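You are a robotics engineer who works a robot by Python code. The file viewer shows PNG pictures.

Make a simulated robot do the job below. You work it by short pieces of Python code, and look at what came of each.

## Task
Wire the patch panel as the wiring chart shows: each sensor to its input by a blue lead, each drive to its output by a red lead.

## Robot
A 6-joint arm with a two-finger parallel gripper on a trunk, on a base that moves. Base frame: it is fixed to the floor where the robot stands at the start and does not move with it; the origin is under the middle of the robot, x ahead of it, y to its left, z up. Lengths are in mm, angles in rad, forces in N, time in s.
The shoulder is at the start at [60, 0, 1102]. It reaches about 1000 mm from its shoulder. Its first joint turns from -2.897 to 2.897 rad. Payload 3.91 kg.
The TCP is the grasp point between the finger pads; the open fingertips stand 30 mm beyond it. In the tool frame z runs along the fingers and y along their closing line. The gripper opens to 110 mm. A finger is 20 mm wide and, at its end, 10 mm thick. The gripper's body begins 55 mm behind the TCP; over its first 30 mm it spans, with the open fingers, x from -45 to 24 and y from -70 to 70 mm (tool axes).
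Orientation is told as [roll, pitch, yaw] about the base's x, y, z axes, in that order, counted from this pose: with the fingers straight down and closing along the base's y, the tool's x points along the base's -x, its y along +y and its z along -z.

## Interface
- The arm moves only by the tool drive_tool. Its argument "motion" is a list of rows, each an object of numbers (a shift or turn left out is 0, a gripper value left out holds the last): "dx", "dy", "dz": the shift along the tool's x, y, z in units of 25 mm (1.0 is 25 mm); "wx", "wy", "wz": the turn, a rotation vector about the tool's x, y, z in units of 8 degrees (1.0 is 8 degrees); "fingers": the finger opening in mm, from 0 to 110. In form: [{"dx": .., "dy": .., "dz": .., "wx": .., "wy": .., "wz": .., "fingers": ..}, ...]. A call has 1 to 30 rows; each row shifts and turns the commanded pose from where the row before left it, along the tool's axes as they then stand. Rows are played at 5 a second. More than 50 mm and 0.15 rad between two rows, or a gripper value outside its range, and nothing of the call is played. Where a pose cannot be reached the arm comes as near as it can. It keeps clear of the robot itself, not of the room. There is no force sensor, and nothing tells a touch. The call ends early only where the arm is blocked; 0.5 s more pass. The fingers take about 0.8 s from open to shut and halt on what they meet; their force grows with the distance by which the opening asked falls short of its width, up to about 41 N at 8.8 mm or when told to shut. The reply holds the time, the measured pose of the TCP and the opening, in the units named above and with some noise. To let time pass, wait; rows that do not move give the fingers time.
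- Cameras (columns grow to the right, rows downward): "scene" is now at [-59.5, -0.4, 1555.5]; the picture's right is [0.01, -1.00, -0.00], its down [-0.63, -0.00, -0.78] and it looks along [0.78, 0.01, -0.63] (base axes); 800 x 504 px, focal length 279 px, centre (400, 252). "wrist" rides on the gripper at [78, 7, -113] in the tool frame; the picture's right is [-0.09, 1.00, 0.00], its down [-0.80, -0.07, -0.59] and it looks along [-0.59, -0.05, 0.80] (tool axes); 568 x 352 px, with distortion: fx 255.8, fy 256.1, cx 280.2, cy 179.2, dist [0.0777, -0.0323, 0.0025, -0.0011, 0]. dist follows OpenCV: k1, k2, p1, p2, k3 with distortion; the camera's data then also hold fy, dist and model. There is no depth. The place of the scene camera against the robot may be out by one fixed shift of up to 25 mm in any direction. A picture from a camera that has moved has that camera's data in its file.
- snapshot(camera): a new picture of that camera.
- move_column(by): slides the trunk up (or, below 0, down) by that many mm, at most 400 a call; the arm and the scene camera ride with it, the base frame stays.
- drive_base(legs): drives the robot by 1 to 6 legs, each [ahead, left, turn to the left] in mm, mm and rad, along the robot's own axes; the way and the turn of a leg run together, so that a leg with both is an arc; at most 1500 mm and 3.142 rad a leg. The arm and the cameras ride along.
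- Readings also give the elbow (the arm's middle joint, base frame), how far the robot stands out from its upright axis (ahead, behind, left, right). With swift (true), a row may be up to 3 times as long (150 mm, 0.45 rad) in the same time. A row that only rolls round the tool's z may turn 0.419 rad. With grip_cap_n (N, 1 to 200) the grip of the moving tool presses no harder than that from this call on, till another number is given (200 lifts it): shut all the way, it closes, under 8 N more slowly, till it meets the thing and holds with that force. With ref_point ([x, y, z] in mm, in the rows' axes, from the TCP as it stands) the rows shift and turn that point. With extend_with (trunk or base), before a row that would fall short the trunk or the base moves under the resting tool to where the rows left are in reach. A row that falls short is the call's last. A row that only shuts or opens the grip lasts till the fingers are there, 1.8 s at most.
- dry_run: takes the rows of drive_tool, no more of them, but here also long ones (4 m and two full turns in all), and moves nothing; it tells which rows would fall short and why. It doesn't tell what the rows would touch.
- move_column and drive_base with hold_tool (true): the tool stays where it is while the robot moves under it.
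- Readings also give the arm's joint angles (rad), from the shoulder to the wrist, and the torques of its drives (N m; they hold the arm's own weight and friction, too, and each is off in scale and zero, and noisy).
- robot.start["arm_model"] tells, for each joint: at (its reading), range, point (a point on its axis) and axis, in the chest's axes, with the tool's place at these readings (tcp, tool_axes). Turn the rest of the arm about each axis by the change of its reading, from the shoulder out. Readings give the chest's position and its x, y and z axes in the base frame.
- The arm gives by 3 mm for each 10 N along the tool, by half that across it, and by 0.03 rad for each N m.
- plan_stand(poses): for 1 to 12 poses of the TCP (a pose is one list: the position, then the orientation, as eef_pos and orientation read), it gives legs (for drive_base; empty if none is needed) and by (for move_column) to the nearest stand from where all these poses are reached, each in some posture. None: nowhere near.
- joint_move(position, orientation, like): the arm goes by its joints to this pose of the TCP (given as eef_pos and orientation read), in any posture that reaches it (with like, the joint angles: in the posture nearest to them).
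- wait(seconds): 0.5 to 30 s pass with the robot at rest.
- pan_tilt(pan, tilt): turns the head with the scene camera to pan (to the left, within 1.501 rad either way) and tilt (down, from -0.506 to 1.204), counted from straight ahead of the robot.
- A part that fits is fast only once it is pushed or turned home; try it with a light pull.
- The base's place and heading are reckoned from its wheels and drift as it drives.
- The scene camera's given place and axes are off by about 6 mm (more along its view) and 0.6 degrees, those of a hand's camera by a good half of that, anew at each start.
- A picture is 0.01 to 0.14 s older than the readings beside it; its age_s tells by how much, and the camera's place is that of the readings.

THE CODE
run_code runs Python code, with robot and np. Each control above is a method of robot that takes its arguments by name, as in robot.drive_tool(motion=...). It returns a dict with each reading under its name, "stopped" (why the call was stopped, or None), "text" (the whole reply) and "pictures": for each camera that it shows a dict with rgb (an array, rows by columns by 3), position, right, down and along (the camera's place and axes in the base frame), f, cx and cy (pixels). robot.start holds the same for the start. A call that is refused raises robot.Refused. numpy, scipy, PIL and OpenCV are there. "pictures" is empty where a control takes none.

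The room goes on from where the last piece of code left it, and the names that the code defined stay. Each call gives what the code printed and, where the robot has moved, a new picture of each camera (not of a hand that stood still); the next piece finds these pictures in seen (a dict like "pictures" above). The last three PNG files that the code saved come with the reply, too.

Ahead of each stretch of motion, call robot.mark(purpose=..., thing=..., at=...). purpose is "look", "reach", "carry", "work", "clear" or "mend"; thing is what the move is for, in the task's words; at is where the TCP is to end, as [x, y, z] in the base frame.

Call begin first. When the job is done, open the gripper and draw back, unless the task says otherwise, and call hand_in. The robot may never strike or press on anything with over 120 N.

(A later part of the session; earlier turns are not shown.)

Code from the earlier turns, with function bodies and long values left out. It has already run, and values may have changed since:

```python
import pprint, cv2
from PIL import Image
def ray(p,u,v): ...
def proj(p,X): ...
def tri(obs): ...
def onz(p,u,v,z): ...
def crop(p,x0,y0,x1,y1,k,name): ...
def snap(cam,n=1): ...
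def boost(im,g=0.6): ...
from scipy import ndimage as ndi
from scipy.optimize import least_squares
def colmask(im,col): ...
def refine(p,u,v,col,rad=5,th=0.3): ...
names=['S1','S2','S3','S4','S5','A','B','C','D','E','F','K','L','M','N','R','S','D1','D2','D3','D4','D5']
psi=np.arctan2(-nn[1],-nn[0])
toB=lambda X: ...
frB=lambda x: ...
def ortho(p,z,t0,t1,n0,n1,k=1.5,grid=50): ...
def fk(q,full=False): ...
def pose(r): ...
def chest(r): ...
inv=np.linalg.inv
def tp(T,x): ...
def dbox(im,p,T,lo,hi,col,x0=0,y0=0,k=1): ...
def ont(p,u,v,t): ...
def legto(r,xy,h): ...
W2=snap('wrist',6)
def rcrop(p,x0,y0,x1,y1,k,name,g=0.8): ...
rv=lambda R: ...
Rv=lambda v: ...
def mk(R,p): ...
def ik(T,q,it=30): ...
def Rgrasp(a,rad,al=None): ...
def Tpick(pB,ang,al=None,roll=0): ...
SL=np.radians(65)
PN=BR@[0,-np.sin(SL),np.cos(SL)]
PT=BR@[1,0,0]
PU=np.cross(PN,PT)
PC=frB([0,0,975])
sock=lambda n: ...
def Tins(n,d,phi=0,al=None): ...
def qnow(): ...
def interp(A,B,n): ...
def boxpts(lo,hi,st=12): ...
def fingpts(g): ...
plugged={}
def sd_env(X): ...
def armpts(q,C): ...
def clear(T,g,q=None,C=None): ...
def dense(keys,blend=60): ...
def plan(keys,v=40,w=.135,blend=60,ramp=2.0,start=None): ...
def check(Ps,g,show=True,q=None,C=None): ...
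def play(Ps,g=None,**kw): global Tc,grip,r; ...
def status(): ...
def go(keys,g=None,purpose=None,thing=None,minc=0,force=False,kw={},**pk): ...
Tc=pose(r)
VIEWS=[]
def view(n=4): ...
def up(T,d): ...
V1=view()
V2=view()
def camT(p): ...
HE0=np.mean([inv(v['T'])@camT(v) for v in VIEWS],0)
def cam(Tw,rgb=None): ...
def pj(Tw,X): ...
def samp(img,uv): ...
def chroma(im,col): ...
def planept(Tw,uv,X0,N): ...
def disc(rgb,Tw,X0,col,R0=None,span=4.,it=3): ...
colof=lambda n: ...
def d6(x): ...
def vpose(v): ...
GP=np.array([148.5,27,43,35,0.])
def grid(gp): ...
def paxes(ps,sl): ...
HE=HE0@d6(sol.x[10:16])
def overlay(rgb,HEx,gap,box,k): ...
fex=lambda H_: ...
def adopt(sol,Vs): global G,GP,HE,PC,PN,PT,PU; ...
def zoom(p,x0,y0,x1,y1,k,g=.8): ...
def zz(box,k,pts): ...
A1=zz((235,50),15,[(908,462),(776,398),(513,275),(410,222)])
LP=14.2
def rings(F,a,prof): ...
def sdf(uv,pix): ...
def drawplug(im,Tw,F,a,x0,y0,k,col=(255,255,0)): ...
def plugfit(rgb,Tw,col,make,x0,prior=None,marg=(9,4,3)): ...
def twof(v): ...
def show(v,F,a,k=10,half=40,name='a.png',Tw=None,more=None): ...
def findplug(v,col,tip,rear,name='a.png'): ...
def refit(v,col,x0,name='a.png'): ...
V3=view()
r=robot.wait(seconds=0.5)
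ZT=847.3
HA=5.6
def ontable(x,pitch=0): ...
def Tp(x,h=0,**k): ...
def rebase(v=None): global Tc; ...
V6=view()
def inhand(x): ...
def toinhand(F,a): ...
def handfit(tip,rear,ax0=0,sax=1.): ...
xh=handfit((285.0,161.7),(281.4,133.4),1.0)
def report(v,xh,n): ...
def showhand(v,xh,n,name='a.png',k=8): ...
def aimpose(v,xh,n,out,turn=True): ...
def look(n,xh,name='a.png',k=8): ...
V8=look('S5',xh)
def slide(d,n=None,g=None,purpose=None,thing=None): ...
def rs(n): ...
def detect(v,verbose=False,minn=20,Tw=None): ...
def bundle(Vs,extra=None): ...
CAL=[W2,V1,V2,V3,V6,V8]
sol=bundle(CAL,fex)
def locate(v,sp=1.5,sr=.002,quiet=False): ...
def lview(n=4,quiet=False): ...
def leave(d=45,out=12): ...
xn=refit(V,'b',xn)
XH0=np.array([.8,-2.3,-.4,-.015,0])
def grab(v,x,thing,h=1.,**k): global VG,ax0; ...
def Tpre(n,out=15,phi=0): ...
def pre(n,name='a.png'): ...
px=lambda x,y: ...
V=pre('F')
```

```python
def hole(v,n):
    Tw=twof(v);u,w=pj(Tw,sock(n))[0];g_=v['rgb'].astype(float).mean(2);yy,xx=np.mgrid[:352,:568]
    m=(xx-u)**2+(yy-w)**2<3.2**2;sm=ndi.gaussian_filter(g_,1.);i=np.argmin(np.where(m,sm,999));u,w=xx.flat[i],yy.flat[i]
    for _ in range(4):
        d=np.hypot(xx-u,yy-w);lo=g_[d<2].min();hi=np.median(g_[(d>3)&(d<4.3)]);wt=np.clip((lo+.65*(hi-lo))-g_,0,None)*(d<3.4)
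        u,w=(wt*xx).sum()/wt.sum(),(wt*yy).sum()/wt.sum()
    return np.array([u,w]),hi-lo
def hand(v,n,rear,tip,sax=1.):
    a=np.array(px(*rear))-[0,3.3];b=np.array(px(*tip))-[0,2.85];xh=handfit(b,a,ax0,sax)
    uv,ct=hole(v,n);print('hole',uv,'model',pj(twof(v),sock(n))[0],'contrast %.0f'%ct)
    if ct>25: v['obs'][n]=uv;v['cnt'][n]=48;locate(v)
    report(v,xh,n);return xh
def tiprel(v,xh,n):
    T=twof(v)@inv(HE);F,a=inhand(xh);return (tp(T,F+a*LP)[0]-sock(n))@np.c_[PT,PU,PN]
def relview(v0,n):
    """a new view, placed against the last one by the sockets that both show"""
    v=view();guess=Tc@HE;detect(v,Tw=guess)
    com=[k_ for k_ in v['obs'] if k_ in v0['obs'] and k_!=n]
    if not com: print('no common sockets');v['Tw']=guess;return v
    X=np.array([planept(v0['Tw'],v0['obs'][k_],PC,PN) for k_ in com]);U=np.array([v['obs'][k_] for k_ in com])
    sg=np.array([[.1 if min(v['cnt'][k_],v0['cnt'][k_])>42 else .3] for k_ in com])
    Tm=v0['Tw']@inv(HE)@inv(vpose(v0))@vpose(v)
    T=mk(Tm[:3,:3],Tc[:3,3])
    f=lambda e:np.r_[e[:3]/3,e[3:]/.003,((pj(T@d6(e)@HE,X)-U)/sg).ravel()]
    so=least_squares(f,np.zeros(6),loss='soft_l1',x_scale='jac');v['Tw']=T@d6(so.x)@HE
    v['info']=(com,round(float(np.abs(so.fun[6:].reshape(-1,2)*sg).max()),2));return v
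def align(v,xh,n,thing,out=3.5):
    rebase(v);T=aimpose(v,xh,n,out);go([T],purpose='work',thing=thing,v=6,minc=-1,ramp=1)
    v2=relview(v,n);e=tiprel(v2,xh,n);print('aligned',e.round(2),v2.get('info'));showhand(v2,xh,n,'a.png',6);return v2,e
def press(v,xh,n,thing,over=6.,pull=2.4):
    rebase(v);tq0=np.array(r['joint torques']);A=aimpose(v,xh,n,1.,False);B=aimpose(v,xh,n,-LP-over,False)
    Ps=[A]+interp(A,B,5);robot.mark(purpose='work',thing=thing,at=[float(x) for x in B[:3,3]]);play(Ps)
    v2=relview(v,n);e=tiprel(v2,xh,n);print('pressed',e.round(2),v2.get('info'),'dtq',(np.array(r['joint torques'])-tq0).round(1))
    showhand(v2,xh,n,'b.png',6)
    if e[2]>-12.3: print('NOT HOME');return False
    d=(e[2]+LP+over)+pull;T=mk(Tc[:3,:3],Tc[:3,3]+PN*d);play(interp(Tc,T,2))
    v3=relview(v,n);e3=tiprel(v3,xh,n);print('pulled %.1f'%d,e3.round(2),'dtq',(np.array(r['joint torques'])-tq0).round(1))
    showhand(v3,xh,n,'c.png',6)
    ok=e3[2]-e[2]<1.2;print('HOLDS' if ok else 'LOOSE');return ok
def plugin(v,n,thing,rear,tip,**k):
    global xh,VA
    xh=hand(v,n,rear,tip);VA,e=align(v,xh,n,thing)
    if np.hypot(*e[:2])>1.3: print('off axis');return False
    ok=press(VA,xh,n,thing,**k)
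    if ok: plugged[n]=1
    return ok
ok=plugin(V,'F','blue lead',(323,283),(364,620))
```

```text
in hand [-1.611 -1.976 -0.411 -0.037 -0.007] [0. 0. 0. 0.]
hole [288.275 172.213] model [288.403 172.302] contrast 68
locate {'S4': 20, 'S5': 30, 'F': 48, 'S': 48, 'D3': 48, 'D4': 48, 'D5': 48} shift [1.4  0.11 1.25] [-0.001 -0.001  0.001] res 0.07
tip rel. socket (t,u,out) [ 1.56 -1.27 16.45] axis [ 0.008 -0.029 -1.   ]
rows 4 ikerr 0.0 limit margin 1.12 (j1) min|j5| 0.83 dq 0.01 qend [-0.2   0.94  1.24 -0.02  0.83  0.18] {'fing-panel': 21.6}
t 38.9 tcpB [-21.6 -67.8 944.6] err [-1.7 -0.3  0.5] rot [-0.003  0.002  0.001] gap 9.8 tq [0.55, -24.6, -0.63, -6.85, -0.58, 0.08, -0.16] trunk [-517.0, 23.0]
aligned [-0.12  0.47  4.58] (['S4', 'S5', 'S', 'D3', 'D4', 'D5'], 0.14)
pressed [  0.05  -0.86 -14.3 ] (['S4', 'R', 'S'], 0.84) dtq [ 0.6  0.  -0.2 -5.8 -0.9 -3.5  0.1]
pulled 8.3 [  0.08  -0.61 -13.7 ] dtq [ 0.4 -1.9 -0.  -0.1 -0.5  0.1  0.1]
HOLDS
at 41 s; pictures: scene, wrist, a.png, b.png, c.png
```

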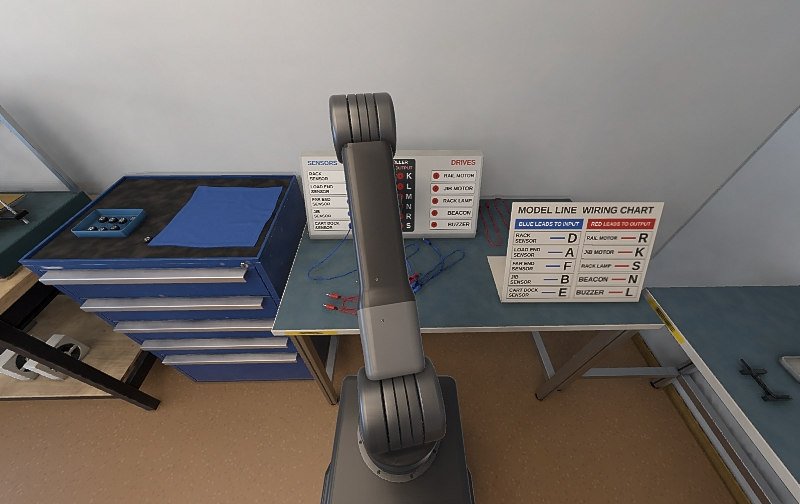

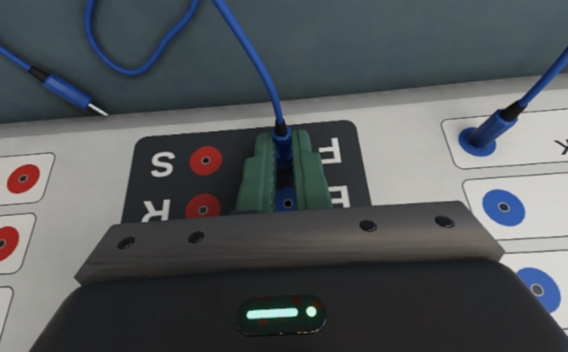

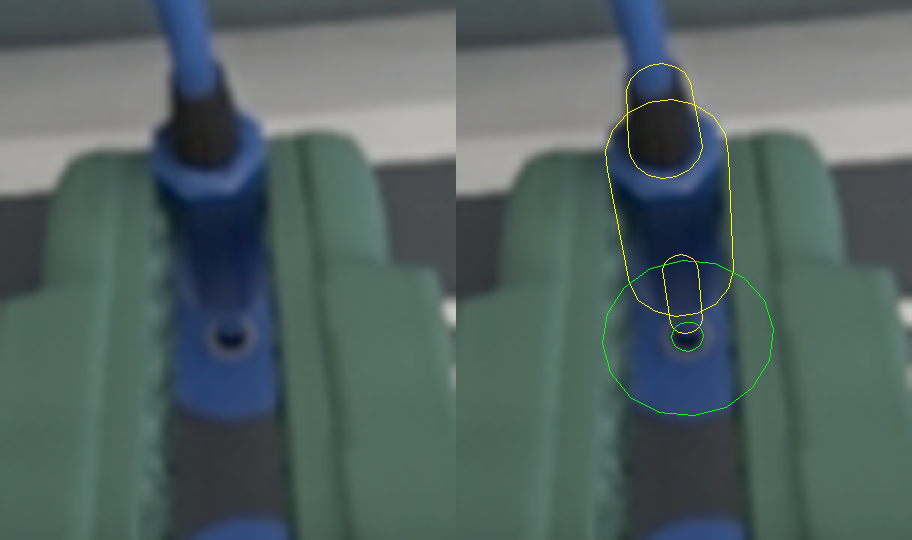

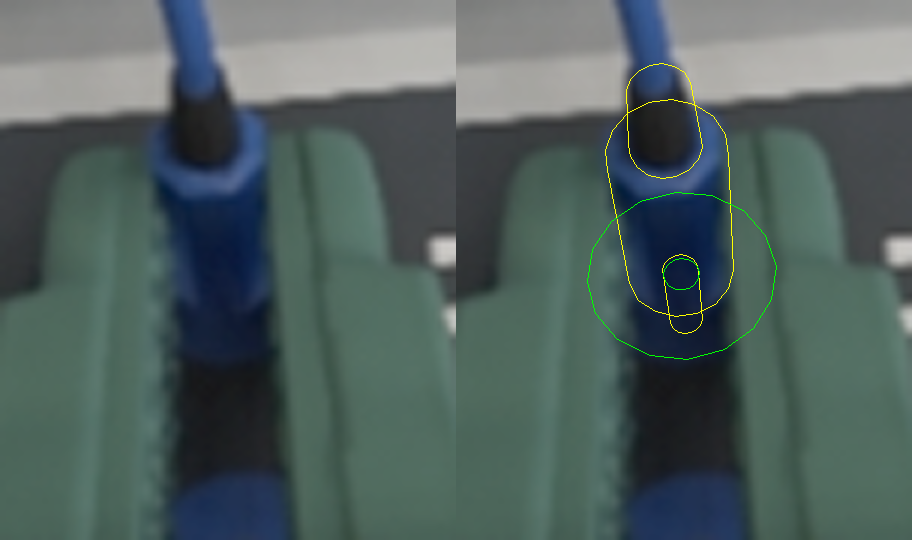

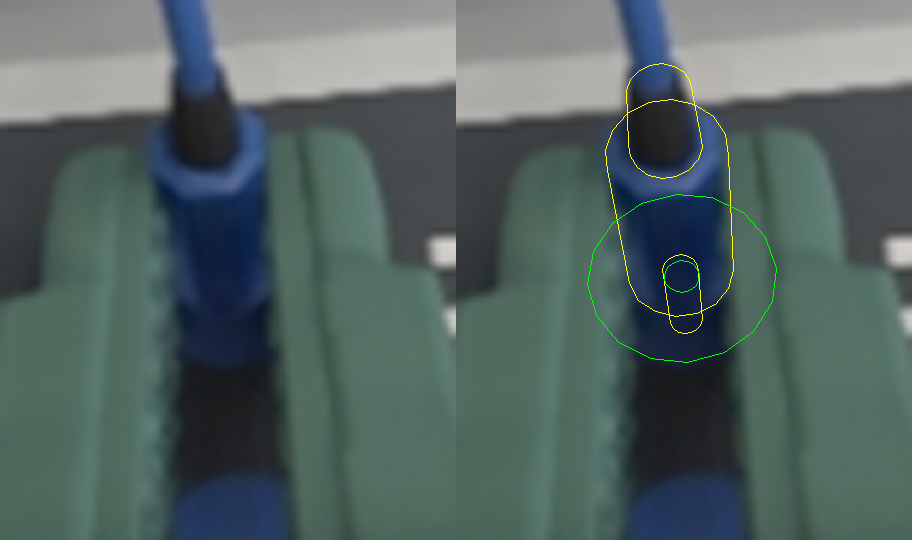

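```python
slide(1.2,purpose='work',thing='blue lead')
v3=relview(VA,'F');print(tiprel(v3,xh,'F'),v3['info'])
x2=findplug(v3,'b',(107,115),(30,70),'a.png')
for rl in (0,):
    print({k_:round(float(v_),1) for k_,v_ in clear(Tp(x2,1,roll=rl),27).items() if v_<30})
```

```text
t 41.5 tcpB [-20.5 -52.2 935.5] err [-0.6  2.3 -2.7] rot [-0.002 -0.002 -0.002] gap 9.8 tq [1.04, -28.24, -0.7, -5.7, -1.05, 1.24, -0.07] trunk [-517.0, 23.0]
[  0.075  -0.571 -13.687] (['S4', 'S5', 'R', 'S', 'D4', 'D5'], 0.61)
plug [132.73  -71.088   2.255] from [133.273 -71.478   2.285] rms 0.161
{'fing-table': 1.1, 'fing-panel': -5.6, 'body-panel': 14.8}
at 42 s; pictures: scene, wrist, a.png
```

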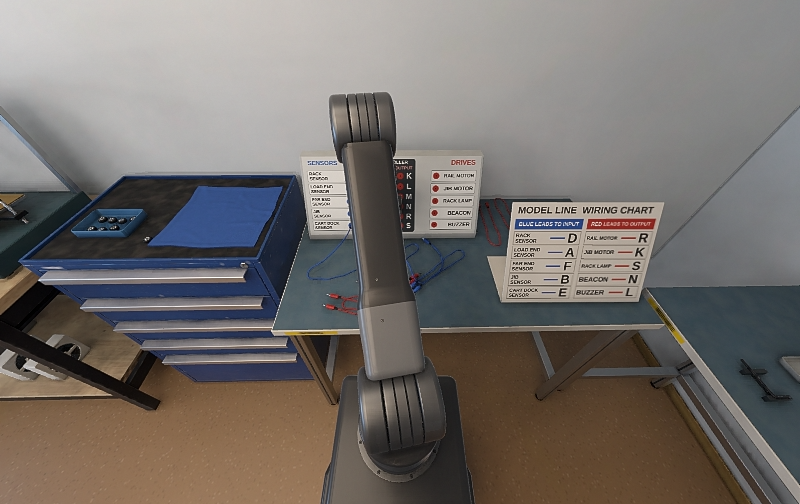

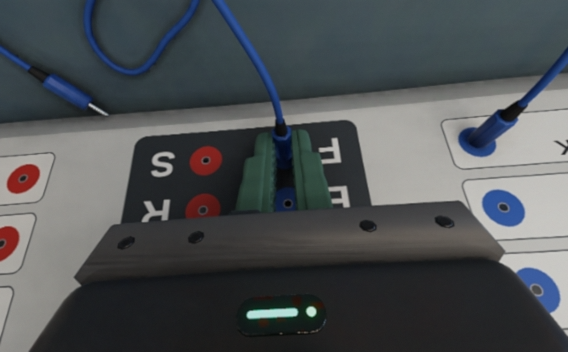

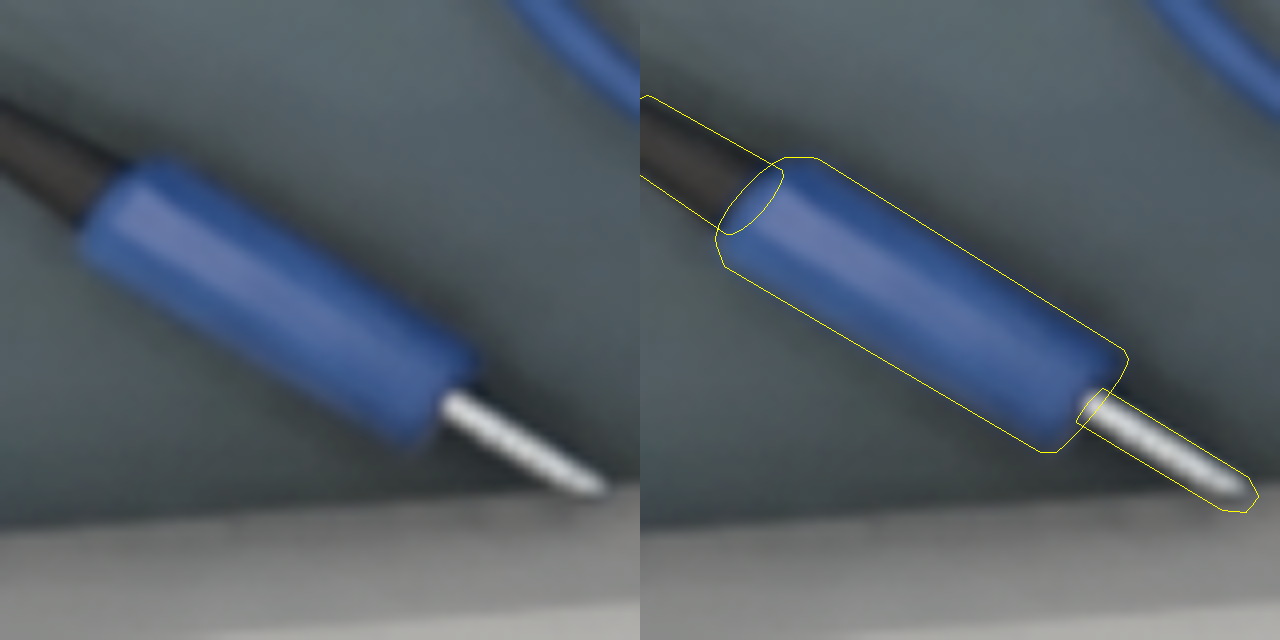

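```python
def sd_env(X):
    B=toB(X);t,n,z=B.T;o={}
    o['table']=np.max([z-ZT,-420-n,-330-t,t-775],0)
    o['panel']=np.max([(X-PC)@PN,np.abs(t-7)-303,z-(ZT+268),-52-n],0)
    cn=np.array([0,-.884,.467]);dd=(B-[0,-335,ZT])@cn
    o['chart']=np.max([dd,n+140,320-t,t-745,z-(ZT+270)],0)
    o['wall']=190-n
    o['cab']=np.maximum(t+375,z-1000)
    d=np.full(len(X),999.)
    for nm in plugged:
        Y=X-sock(nm);h=np.clip(Y@PN,0,40);d=np.minimum(d,np.linalg.norm(Y-h[:,None]*PN,axis=1)-np.where(h<27,6,3.5))
    o['plugs']=d
    return o
def press(v,xh,n,thing,over=5.,pull=3.3):
    rebase(v);tq0=np.array(r['joint torques']);A=aimpose(v,xh,n,1.,False);B=aimpose(v,xh,n,-LP-over,False)
    Ps=[A]+interp(A,B,5);robot.mark(purpose='work',thing=thing,at=[float(x) for x in B[:3,3]]);play(Ps)
    v2=relview(v,n);e=tiprel(v2,xh,n);print('pressed',e.round(2),v2.get('info'),'dtq',(np.array(r['joint torques'])-tq0).round(1))
    showhand(v2,xh,n,'b.png',5)
    if e[2]>-12.3: print('NOT HOME');return False
    d=(e[2]+LP+over)+pull;T=mk(Tc[:3,:3],Tc[:3,3]+PN*d);play(interp(Tc,T,2))
    v3=relview(v,n);e3=tiprel(v3,xh,n);print('pulled %.1f'%d,e3.round(2),'dtq',(np.array(r['joint torques'])-tq0).round(1))
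    ok=e3[2]-e[2]<1.3;print('HOLDS' if ok else 'LOOSE');return ok
def letgo(thing,g=26):
    robot.mark(purpose='clear',thing=thing,at=[float(x) for x in leave()[:3,3]]);play([Tc],g=g);rebase()
Vh=[v for v in VIEWS if abs(toB(v['T'][:3,3])[2]-923.7)<.1][0]
xn=findplug(Vh,'b',(426,140),(488,129),None)
print(toB(planept(twof(V),(298,5),np.array([0,0,ZT+HA]),np.array([0,0,1.]))),toB(ontable(xn)[0]+ontable(xn)[1]*LP))
letgo('blue lead')
go([leave(),Tp(xn,50)],purpose='reach',thing='blue lead',minc=-1,blend=40)
V=lview();xn=refit(V,'b',xn)
```

```text
plug [ -59.146 -153.395    0.535] from [ -56.058 -156.249    0.709] rms 0.284
[ -34.216 -137.12   852.9  ] [ -34.462 -138.752  852.9  ]
rows 12 ikerr 0.0 limit margin 0.81 (j5) min|j5| 0.62 dq 0.26 qend [-0.47  0.9   1.67 -0.86  0.72  2.19] {'fing-panel': 15.8, 'fing-plugs': 9.0}
t 45.3 tcpB [ -71.7 -158.8  928.9] err [-0.1  2.   0.5] rot [ 0.007 -0.003  0.001] gap 25.8 tq [0.15, -21.44, -0.78, -4.44, -0.51, 0.51, -0.19] trunk [-517.0, 23.0]
locate {'S5': 21, 'F': 36} shift [-0.93 -1.13 -0.55] [ 0.    -0.001 -0.001] res 0.13
plug [ -54.344 -156.08     0.693] from [ -59.146 -153.395    0.535] rms 0.158
at 45 s; pictures: scene, wrist, a.png
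```

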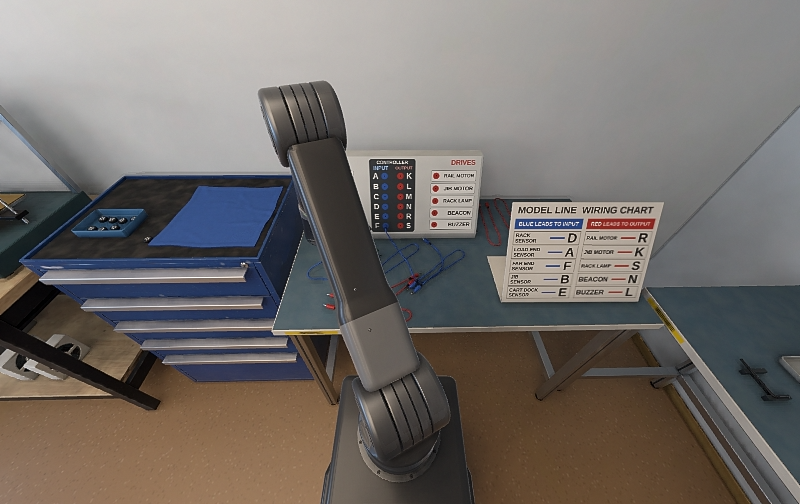

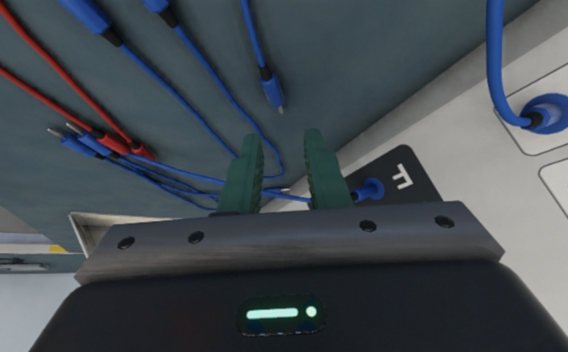

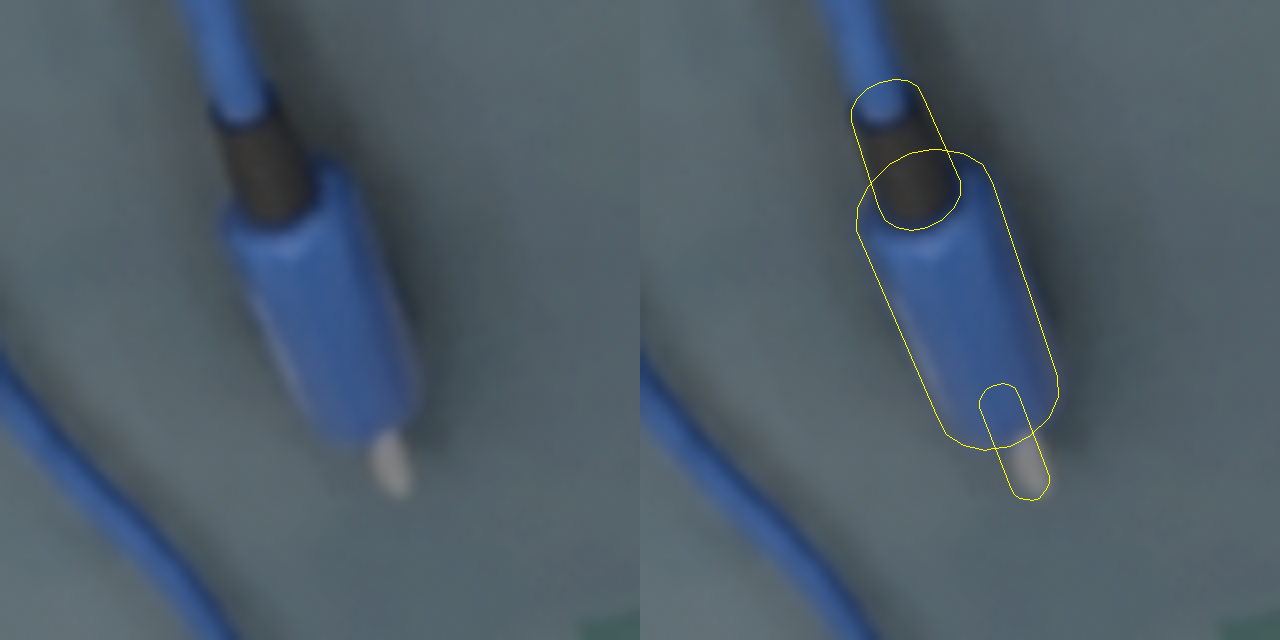

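```python
grab(V,xn,'blue lead')
go([up(Tc,70),Tpre('E',45),Tpre('E')],purpose='carry',thing='blue lead',v=28,w=.12,blend=30,minc=-1)
V=pre('E')
```

```text
rows 5 ikerr 0.0 limit margin 0.66 (j5) min|j5| 0.55 dq 0.09 qend [-0.42  0.98  1.76 -1.16  0.55  2.34] {'fing-table': 1.1}
t 46.6 tcpB [ -63.6 -166.   879.7] err [ 1.9 -0.7  0.3] rot [ 0.003 -0.001 -0.001] gap 25.9 tq [-0.1, -20.21, -0.65, -1.69, 0.06, -0.05, -0.18] trunk [-517.0, 23.0]
t 47.3 tcpB [ -63.8 -167.8  880.5] err [ 1.7 -2.4  1.1] rot [-0.002  0.006 -0.003] gap 9.7 tq [-0.2, -21.07, -0.82, -3.31, -0.13, 0.21, -0.16] trunk [-517.0, 23.0]
no sockets
from table [ 0.48  -2.709  2.227  0.006 -0.003]
rows 13 ikerr 0.0 limit margin 0.67 (j5) min|j5| 0.54 dq 0.27 qend [-0.19  0.91  1.18 -0.02  0.97  0.17] {'fing-table': 11.7}
t 50.4 tcpB [-20.9 -63.8 983.8] err [-0.9  0.2  1.3] rot [ 0.005 -0.005  0.003] gap 9.7 tq [0.04, -25.18, -0.73, -7.24, -0.79, -0.01, -0.1] trunk [-517.0, 23.0]
locate {'S4': 48, 'S5': 31, 'E': 20, 'R': 48, 'S': 48, 'D2': 48, 'D3': 48, 'D4': 48, 'D5': 48} shift [ 2.49 -0.41  0.33] [-0.001 -0.001  0.   ] res 0.46
at 50 s; pictures: scene, wrist, a.png
```

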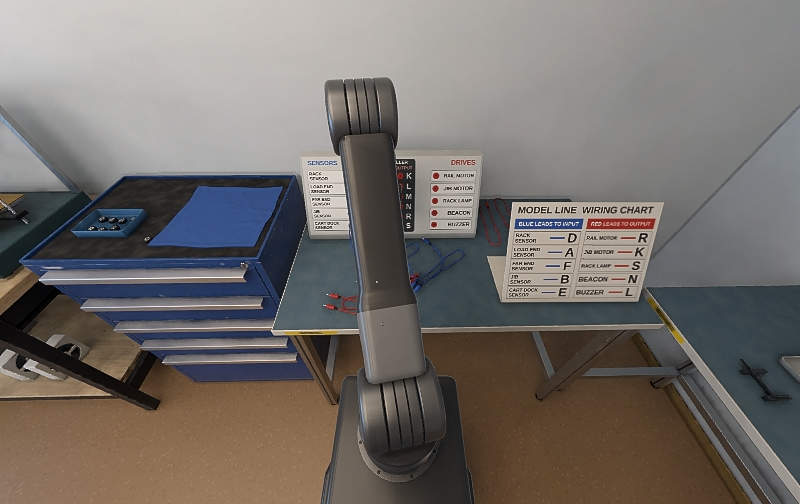

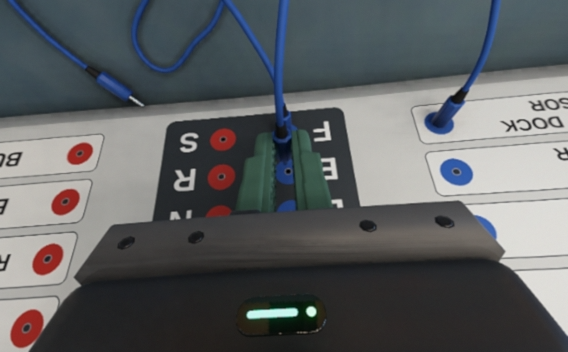

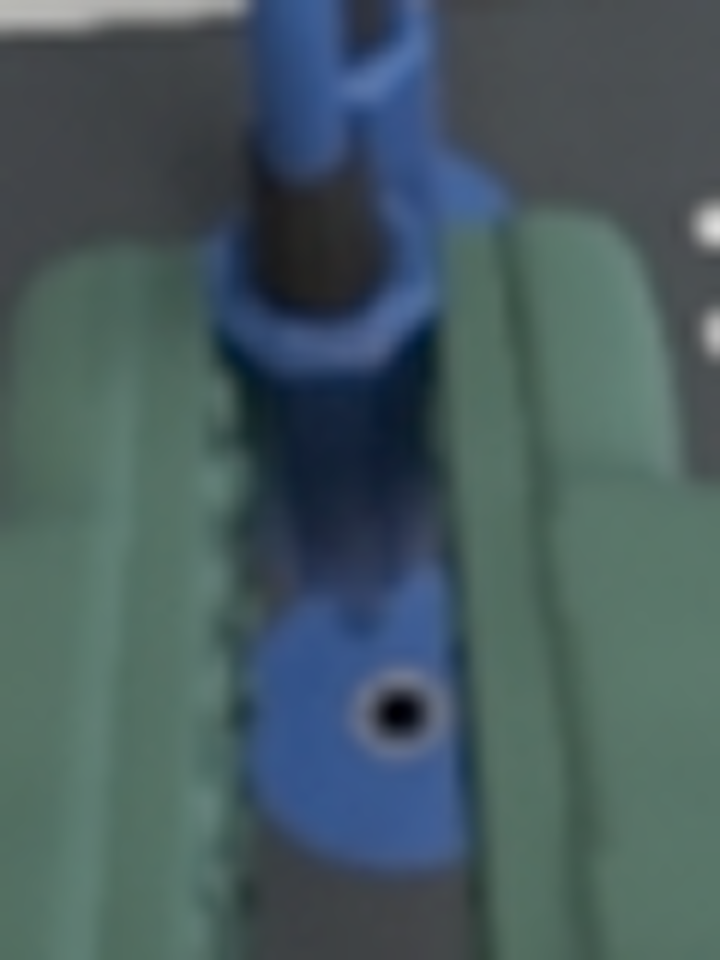

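```python
ok=plugin(V,'E','blue lead',(324,313),(362,640))
xB2l=findplug(W2,'b',(568-265/4.5-.5,170-517/4.5-.5),(568-392/4.5-.5,170-418/4.5-.5),None)
xB2r=findplug(W2,'b',(568-307/4.5-.5,170-578/4.5-.5),(568-433/4.5-.5,170-478/4.5-.5),None)
check(plan([leave(),up(Tp(xB2l,50),70),Tp(xB2l,50),Tp(xB2l,1)]),26)
```

```text
in hand [ 0.379 -1.61  -0.572 -0.039 -0.011] [ 0.  0. -0.  0.]
hole [287.816 170.998] model [287.941 171.059] contrast 78
locate {'S4': 48, 'S5': 31, 'E': 48, 'R': 48, 'S': 48, 'D2': 48, 'D3': 48, 'D4': 48, 'D5': 48} shift [ 2.44 -0.4   0.32] [-0.    -0.001  0.   ] res 0.10
tip rel. socket (t,u,out) [ 1.45  0.89 16.08] axis [ 0.016 -0.033 -0.999]
rows 3 ikerr 0.0 limit margin 1.05 (j4) min|j5| 0.91 dq 0.02 qend [-0.19  0.92  1.18 -0.02  0.91  0.17] {'fing-panel': 23.5}
t 51.4 tcpB [-21.1 -54.4 973.8] err [-1.   0.4 -2.5] rot [ 0.     0.005 -0.001] gap 9.7 tq [-0.04, -25.46, -0.93, -7.2, -0.83, -0.04, -0.11] trunk [-517.0, 23.0]
aligned [ 0.39 -0.03  3.41] (['S4', 'S5', 'R', 'S', 'D2', 'D3', 'D4', 'D5'], 0.21)
pressed [ -0.03  -1.01 -14.29] (['S3', 'S4', 'N', 'R'], 0.57) dtq [ 1.2  0.2  0.2 -4.3 -0.4 -2.4 -0.1]
pulled 8.2 [  0.09  -0.65 -14.52] dtq [-0.4 -1.3  0.3  1.   0.2  1.1 -0. ]
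HOLDS
plug [ -92.022 -236.196   -2.375] from [ -90.948 -237.559   -2.397] rms 0.082
plug [ -66.957 -262.448   -2.382] from [ -66.037 -263.629   -2.419] rms 0.071
rows 23 ikerr 0.0 limit margin 0.53 (j5) min|j5| 0.93 dq 0.17 qend [-0.18  1.    1.39  0.48  1.11 -2.47] {'fing-table': 1.1, 'fing-panel': 17.8, 'fing-plugs': 10.1}
at 53 s; pictures: scene, wrist, a.png, b.png
```

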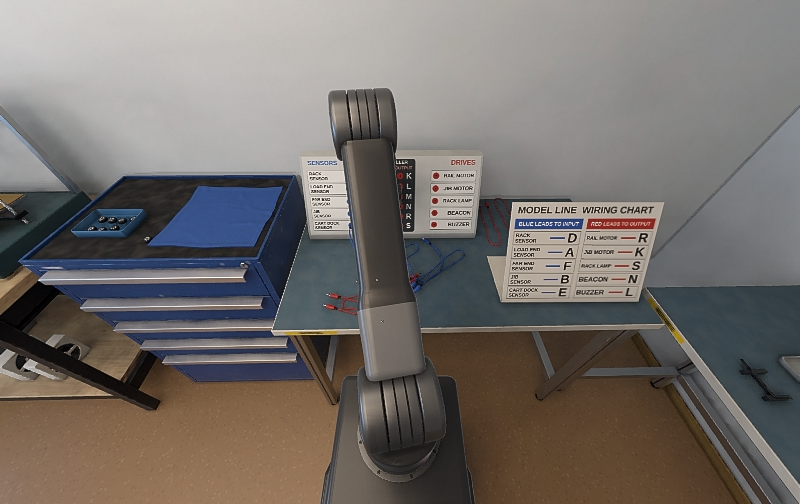

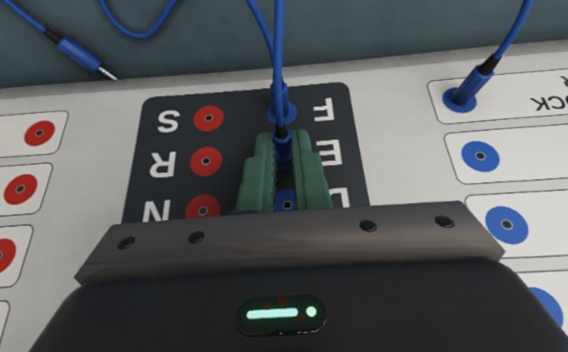

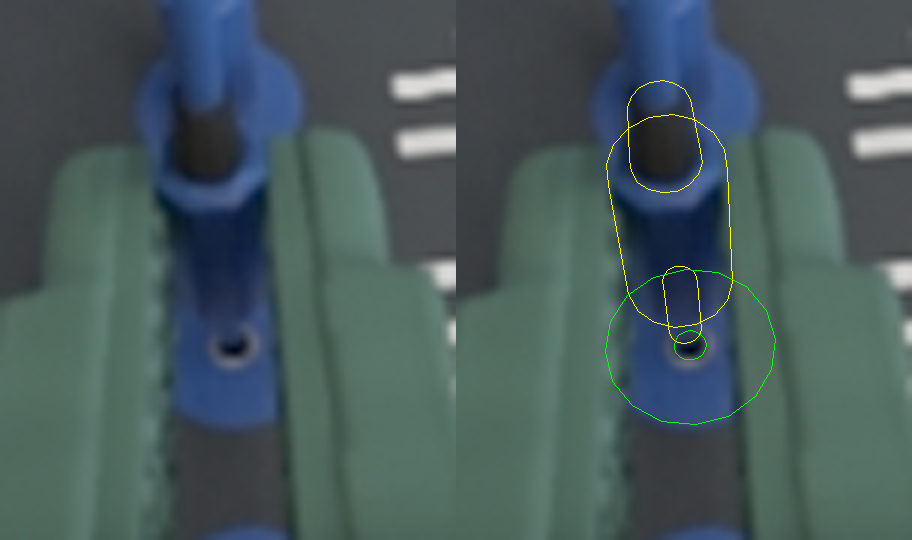

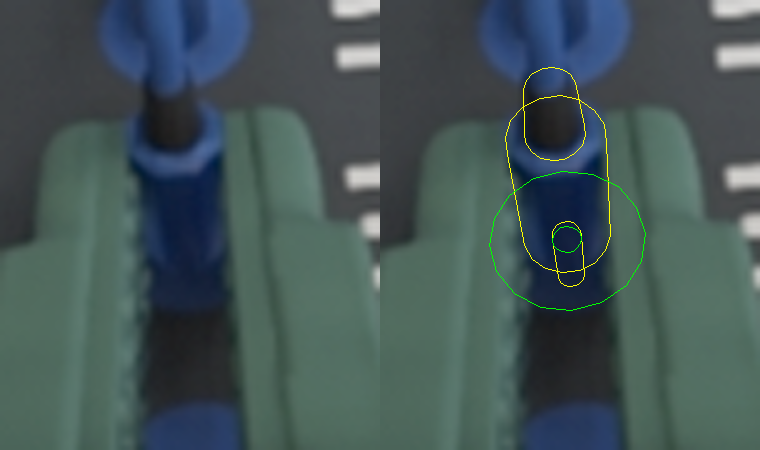

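```python
def hand(v,n,rear,tip,sax=1.):
    a=np.array(px(*rear))-[0,3.1];b=np.array(px(*tip))-[0,2.05];xh=handfit(b,a,ax0,sax)
    uv,ct=hole(v,n);print('hole',uv,'model',pj(twof(v),sock(n))[0],'contrast %.0f'%ct)
    if ct>25: v['obs'][n]=uv;v['cnt'][n]=48;locate(v,quiet=True)
    report(v,xh,n);return xh
XH0=np.array([0,-1.6,-.4,-.015,0])
def bodymask():
    m=np.zeros((352,568),np.uint8);cv2.fillPoly(m,[np.array([(15,352),(75,285),(68,270),(100,222),(475,198),(497,218),(505,258),(560,352)])],1);return m>0
BM=bodymask()
def top(v,name='b.png',box=(-340,340,-440,-20),k=1.9):
    im=boost(v['rgb'],.8).copy();im[BM]=0
    Image.fromarray(ortho(cam(twof(v),im),ZT+4,*box,k)).save(name)
letgo('blue lead')
Ps=plan([leave(),up(Tp(xB2l,50),90),Tp(xB2l,50)],blend=50);check(Ps,26)
mid=Ps[9];print(toB(mid[:3,3]))
go([leave(),mid],purpose='reach',thing='blue lead',minc=-1,blend=50)
Vm=lview();top(Vm)
go([up(Tp(xB2l,50),50),Tp(xB2l,50)],purpose='reach',thing='blue lead',minc=-1,blend=50)
V=lview();xn=refit(V,'b',xB2l)
```

```text
rows 22 ikerr 0.0 limit margin 0.58 (j5) min|j5| 0.93 dq 0.17 qend [-0.18  0.91  1.4   0.46  1.19 -2.43] {'fing-panel': 17.9, 'fing-plugs': 8.6}
[ -49.303 -136.241 1019.035]
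rows 11 ikerr 0.0 limit margin 0.98 (j4) min|j5| 0.93 dq 0.17 qend [-0.14  0.74  1.33  0.39  1.03 -1.15] {'fing-panel': 17.9, 'fing-plugs': 8.5}
t 56.5 tcpB [ -48.9 -135.1 1019.6] err [0.4 1.2 0.6] rot [-0.002 -0.003 -0.002] gap 25.8 tq [0.66, -22.06, -0.48, -6.97, -0.31, 0.09, -0.15] trunk [-517.0, 23.0]
locate {'B': 44, 'C': 48, 'D': 48, 'E': 30, 'F': 31, 'N': 30, 'R': 48, 'S': 48} shift [ 3.73 -0.59 -0.57] [ 0.001  0.004 -0.001] res 0.12
rows 13 ikerr 0.0 limit margin 0.58 (j5) min|j5| 1.03 dq 0.13 qend [-0.18  0.91  1.4   0.46  1.19 -2.42] {}
t 59.5 tcpB [ -81.4 -227.3  929.2] err [ 0.2 -1.2  0.8] rot [-0.005 -0.006  0.002] gap 25.8 tq [-0.08, -22.83, -0.63, -4.98, -0.14, 0.45, -0.07] trunk [-517.0, 23.0]
no sockets
plug [ -96.1  -243.02   -2.39] from [ -92.022 -236.196   -2.375] rms 0.226
at 59 s; pictures: scene, wrist, b.png, a.png
```

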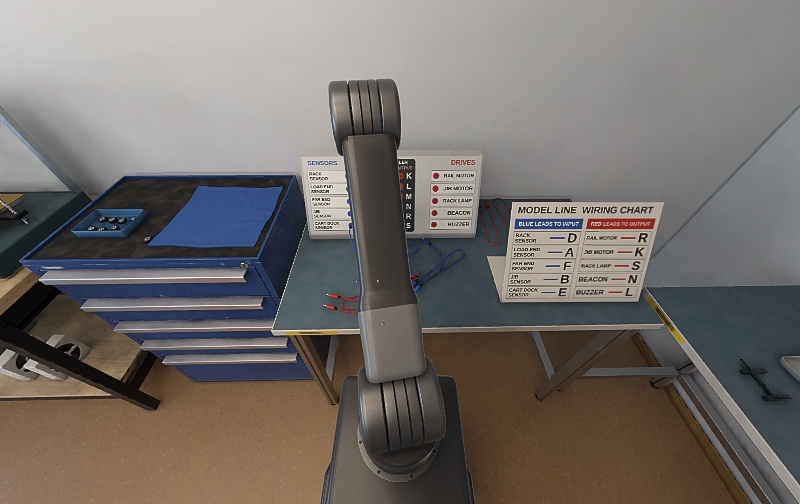

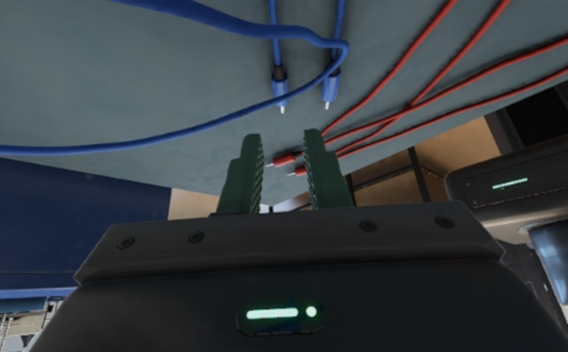

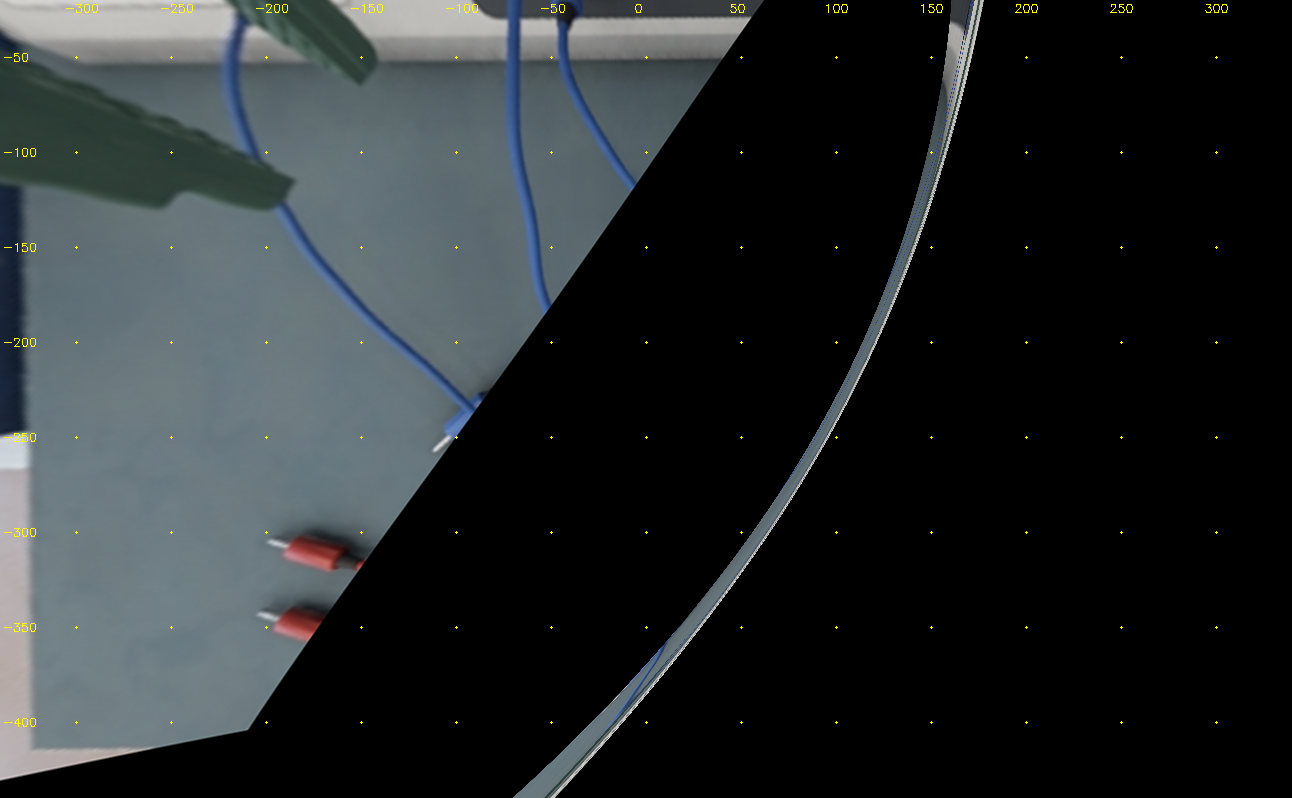

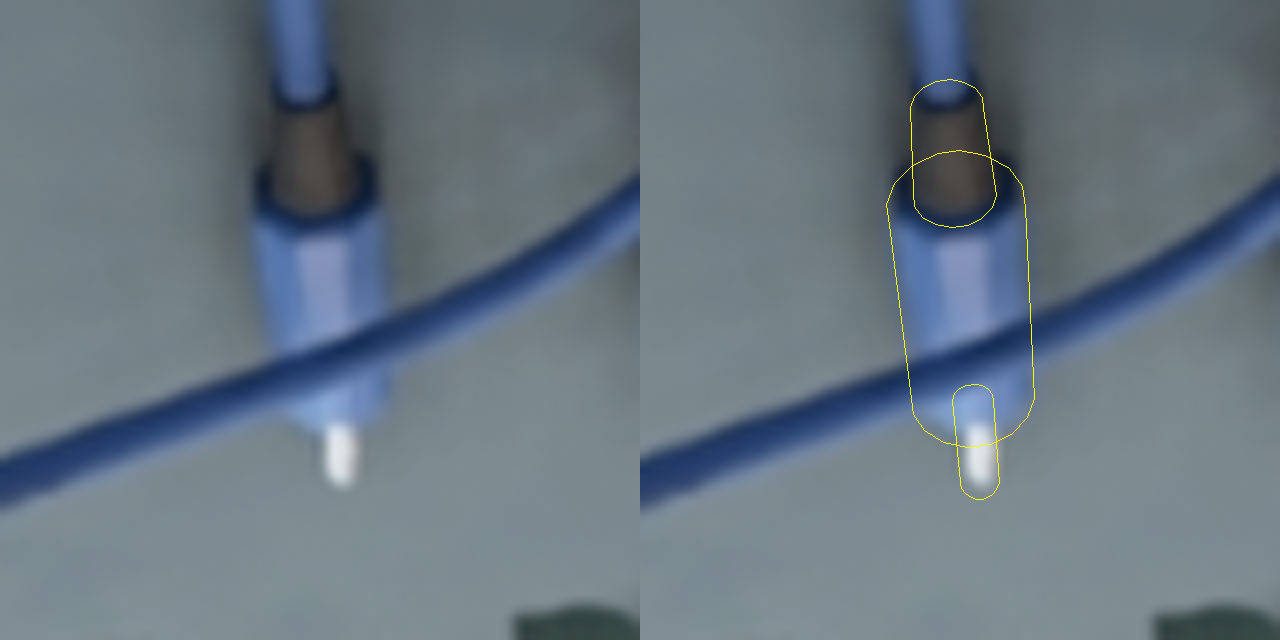

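```python
cand=[v for v in VIEWS if len(v.get('obs',{}))>=2]
for i,v in enumerate(VIEWS): print(i,toB(v['T'][:3,3]).round(0),list(v.get('obs',{})))
```

```text
0 [ 297. -329. 1261.] ['D5', 'D4', 'S5', 'S4', 'S3', 'S2', 'S1']
1 [  61. -216. 1088.] ['D5', 'D4', 'S', 'R', 'N', 'M', 'F', 'E', 'D', 'C', 'S5']
2 [ -98. -139.  970.] ['S5', 'S4', 'S3', 'S2', 'S', 'R']
3 [ -87. -138.  893.] ['S4', 'S5']
4 [ -90. -137.  882.] ['S5']
5 [ -91. -135.  880.] ['S5']
6 [-141.  -76.  948.] ['S5', 'F', 'M', 'N', 'R', 'S']
7 [-143.  -69.  947.] ['E', 'F', 'N', 'R', 'S']
8 [-143.  -59.  941.] ['E', 'F', 'N', 'R', 'S']
9 [-144.  -52.  939.] ['D', 'E', 'F', 'R', 'S']
10 [-144.  -52.  939.] ['D', 'E', 'F', 'R', 'S']
11 [-144.  -53.  939.] ['D', 'E', 'F', 'R', 'S']
12 [-144.  -53.  939.] ['E', 'F', 'R', 'S']
13 [ 129. -160.  924.] ['D5']
14 [ 125. -160.  881.] []
15 [-20. -78. 948.] ['S4', 'S5', 'F', 'S', 'D3', 'D4', 'D5']
16 [-22. -68. 945.] ['S4', 'S5', 'R', 'S', 'D3', 'D4', 'D5']
17 [-22. -52. 936.] ['S3', 'S4', 'R', 'S']
18 [-22. -53. 936.] ['S3', 'S4', 'S5', 'R', 'S', 'D4', 'D5']
19 [-20. -52. 936.] ['S3', 'S4', 'S5', 'R', 'S', 'D4', 'D5']
20 [ -72. -159.  929.] ['S5', 'F']
21 [ -64. -168.  880.] []
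22 [-21. -64. 984.] ['S4', 'S5', 'E', 'R', 'S', 'D2', 'D3', 'D4', 'D5']
23 [-21. -54. 974.] ['S3', 'S4', 'S5', 'N', 'R', 'S', 'D2', 'D3', 'D4', 'D5']
24 [-21. -37. 969.] ['S3', 'S4', 'F', 'N', 'R']
25 [-21. -38. 969.] ['S3', 'S4', 'S5', 'F', 'N', 'R', 'S', 'D3', 'D4', 'D5']
26 [ -49. -135. 1020.] ['B', 'C', 'D', 'E', 'F', 'N', 'R', 'S']
27 [ -81. -227.  929.] []
at 59 s; pictures: none, as the robot has not moved
```

```python
CAL=[VIEWS[i] for i in (0,1,2,3,6,13,15,20,22,26)]
sol=bundle(CAL,fex);print(sol.x[16:].reshape(-1,6)[:,:3]);print(sol.fun[-8:])
s2=bundle(CAL)
adopt(sol,CAL)
xn=refit(V,'b',xn,None)
xm=findplug(Vm,'b',pj(twof(Vm),frB([-111,-257,ZT+HA]))[0],pj(twof(Vm),frB([-75,-222,ZT+HA]))[0],None)
T=twof(V)@inv(HE);print(toB(T[:3,3]),toB(V['T'][:3,3]),toB((V['C']@fk(V['q']))[:3,3]),toB(Tc[:3,3]))
Image.fromarray(zoom(V,150,0,400,150,5,.7)).save('a.png')
Image.fromarray(zoom(Vm,150,0,568,210,3.2,.7)).save('b.png')
```

```text
panel [  5.658  -0.782 981.729] [51.002 65.07 ] [0.648 0.647 0.791] grid [149.64   27.012  43.175  35.021   1.493] [0.347 0.067 0.102 0.087 0.081]
HE [-1.729  0.404 -2.245  0.001  0.003  0.005] [0.562 0.366 0.971 0.001 0.002 0.002] [  79.52     4.456 -114.431] rms 0.5840384353394257
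[[-0.572  0.656  0.016]
 [-0.321  1.499  0.156]
 [ 0.133  0.071 -0.93 ]
 [ 0.391  0.385 -1.271]
 [-0.409 -0.558  0.193]
 [ 0.782 -0.347  0.399]
 [ 0.932 -0.178 -0.931]
 [ 0.81   0.221  0.115]
 [ 0.358 -1.191  0.023]
 [ 1.271 -0.596 -0.039]]
[ 3.373 -0.213 -1.406  0.243  1.801 -0.265 -1.792  0.938]
panel [  5.26   -1.027 982.779] [51.011 65.068] [0.654 0.865 2.043] grid [150.011  27.079  43.281  35.108   1.494] [0.313 0.062 0.093 0.079 0.082]
HE [-1.604  0.714 -4.075  0.001  0.003  0.005] [0.794 1.811 1.311 0.001 0.002 0.002] [  80.344    4.656 -116.087] rms 0.46444291783625585
plug [ -95.735 -242.642   -2.388] from [ -96.1  -243.02   -2.39] rms 0.224
plug [ -92.503 -238.466   -2.364] from [ -90.084 -236.814   -2.37 ] rms 0.206
[ -80.332 -227.623  929.921] [ -81.391 -227.315  929.2  ] [ -81.542 -226.749  929.918] [ -81.574 -226.142  928.415]
at 59 s; pictures: a.png, b.png
```

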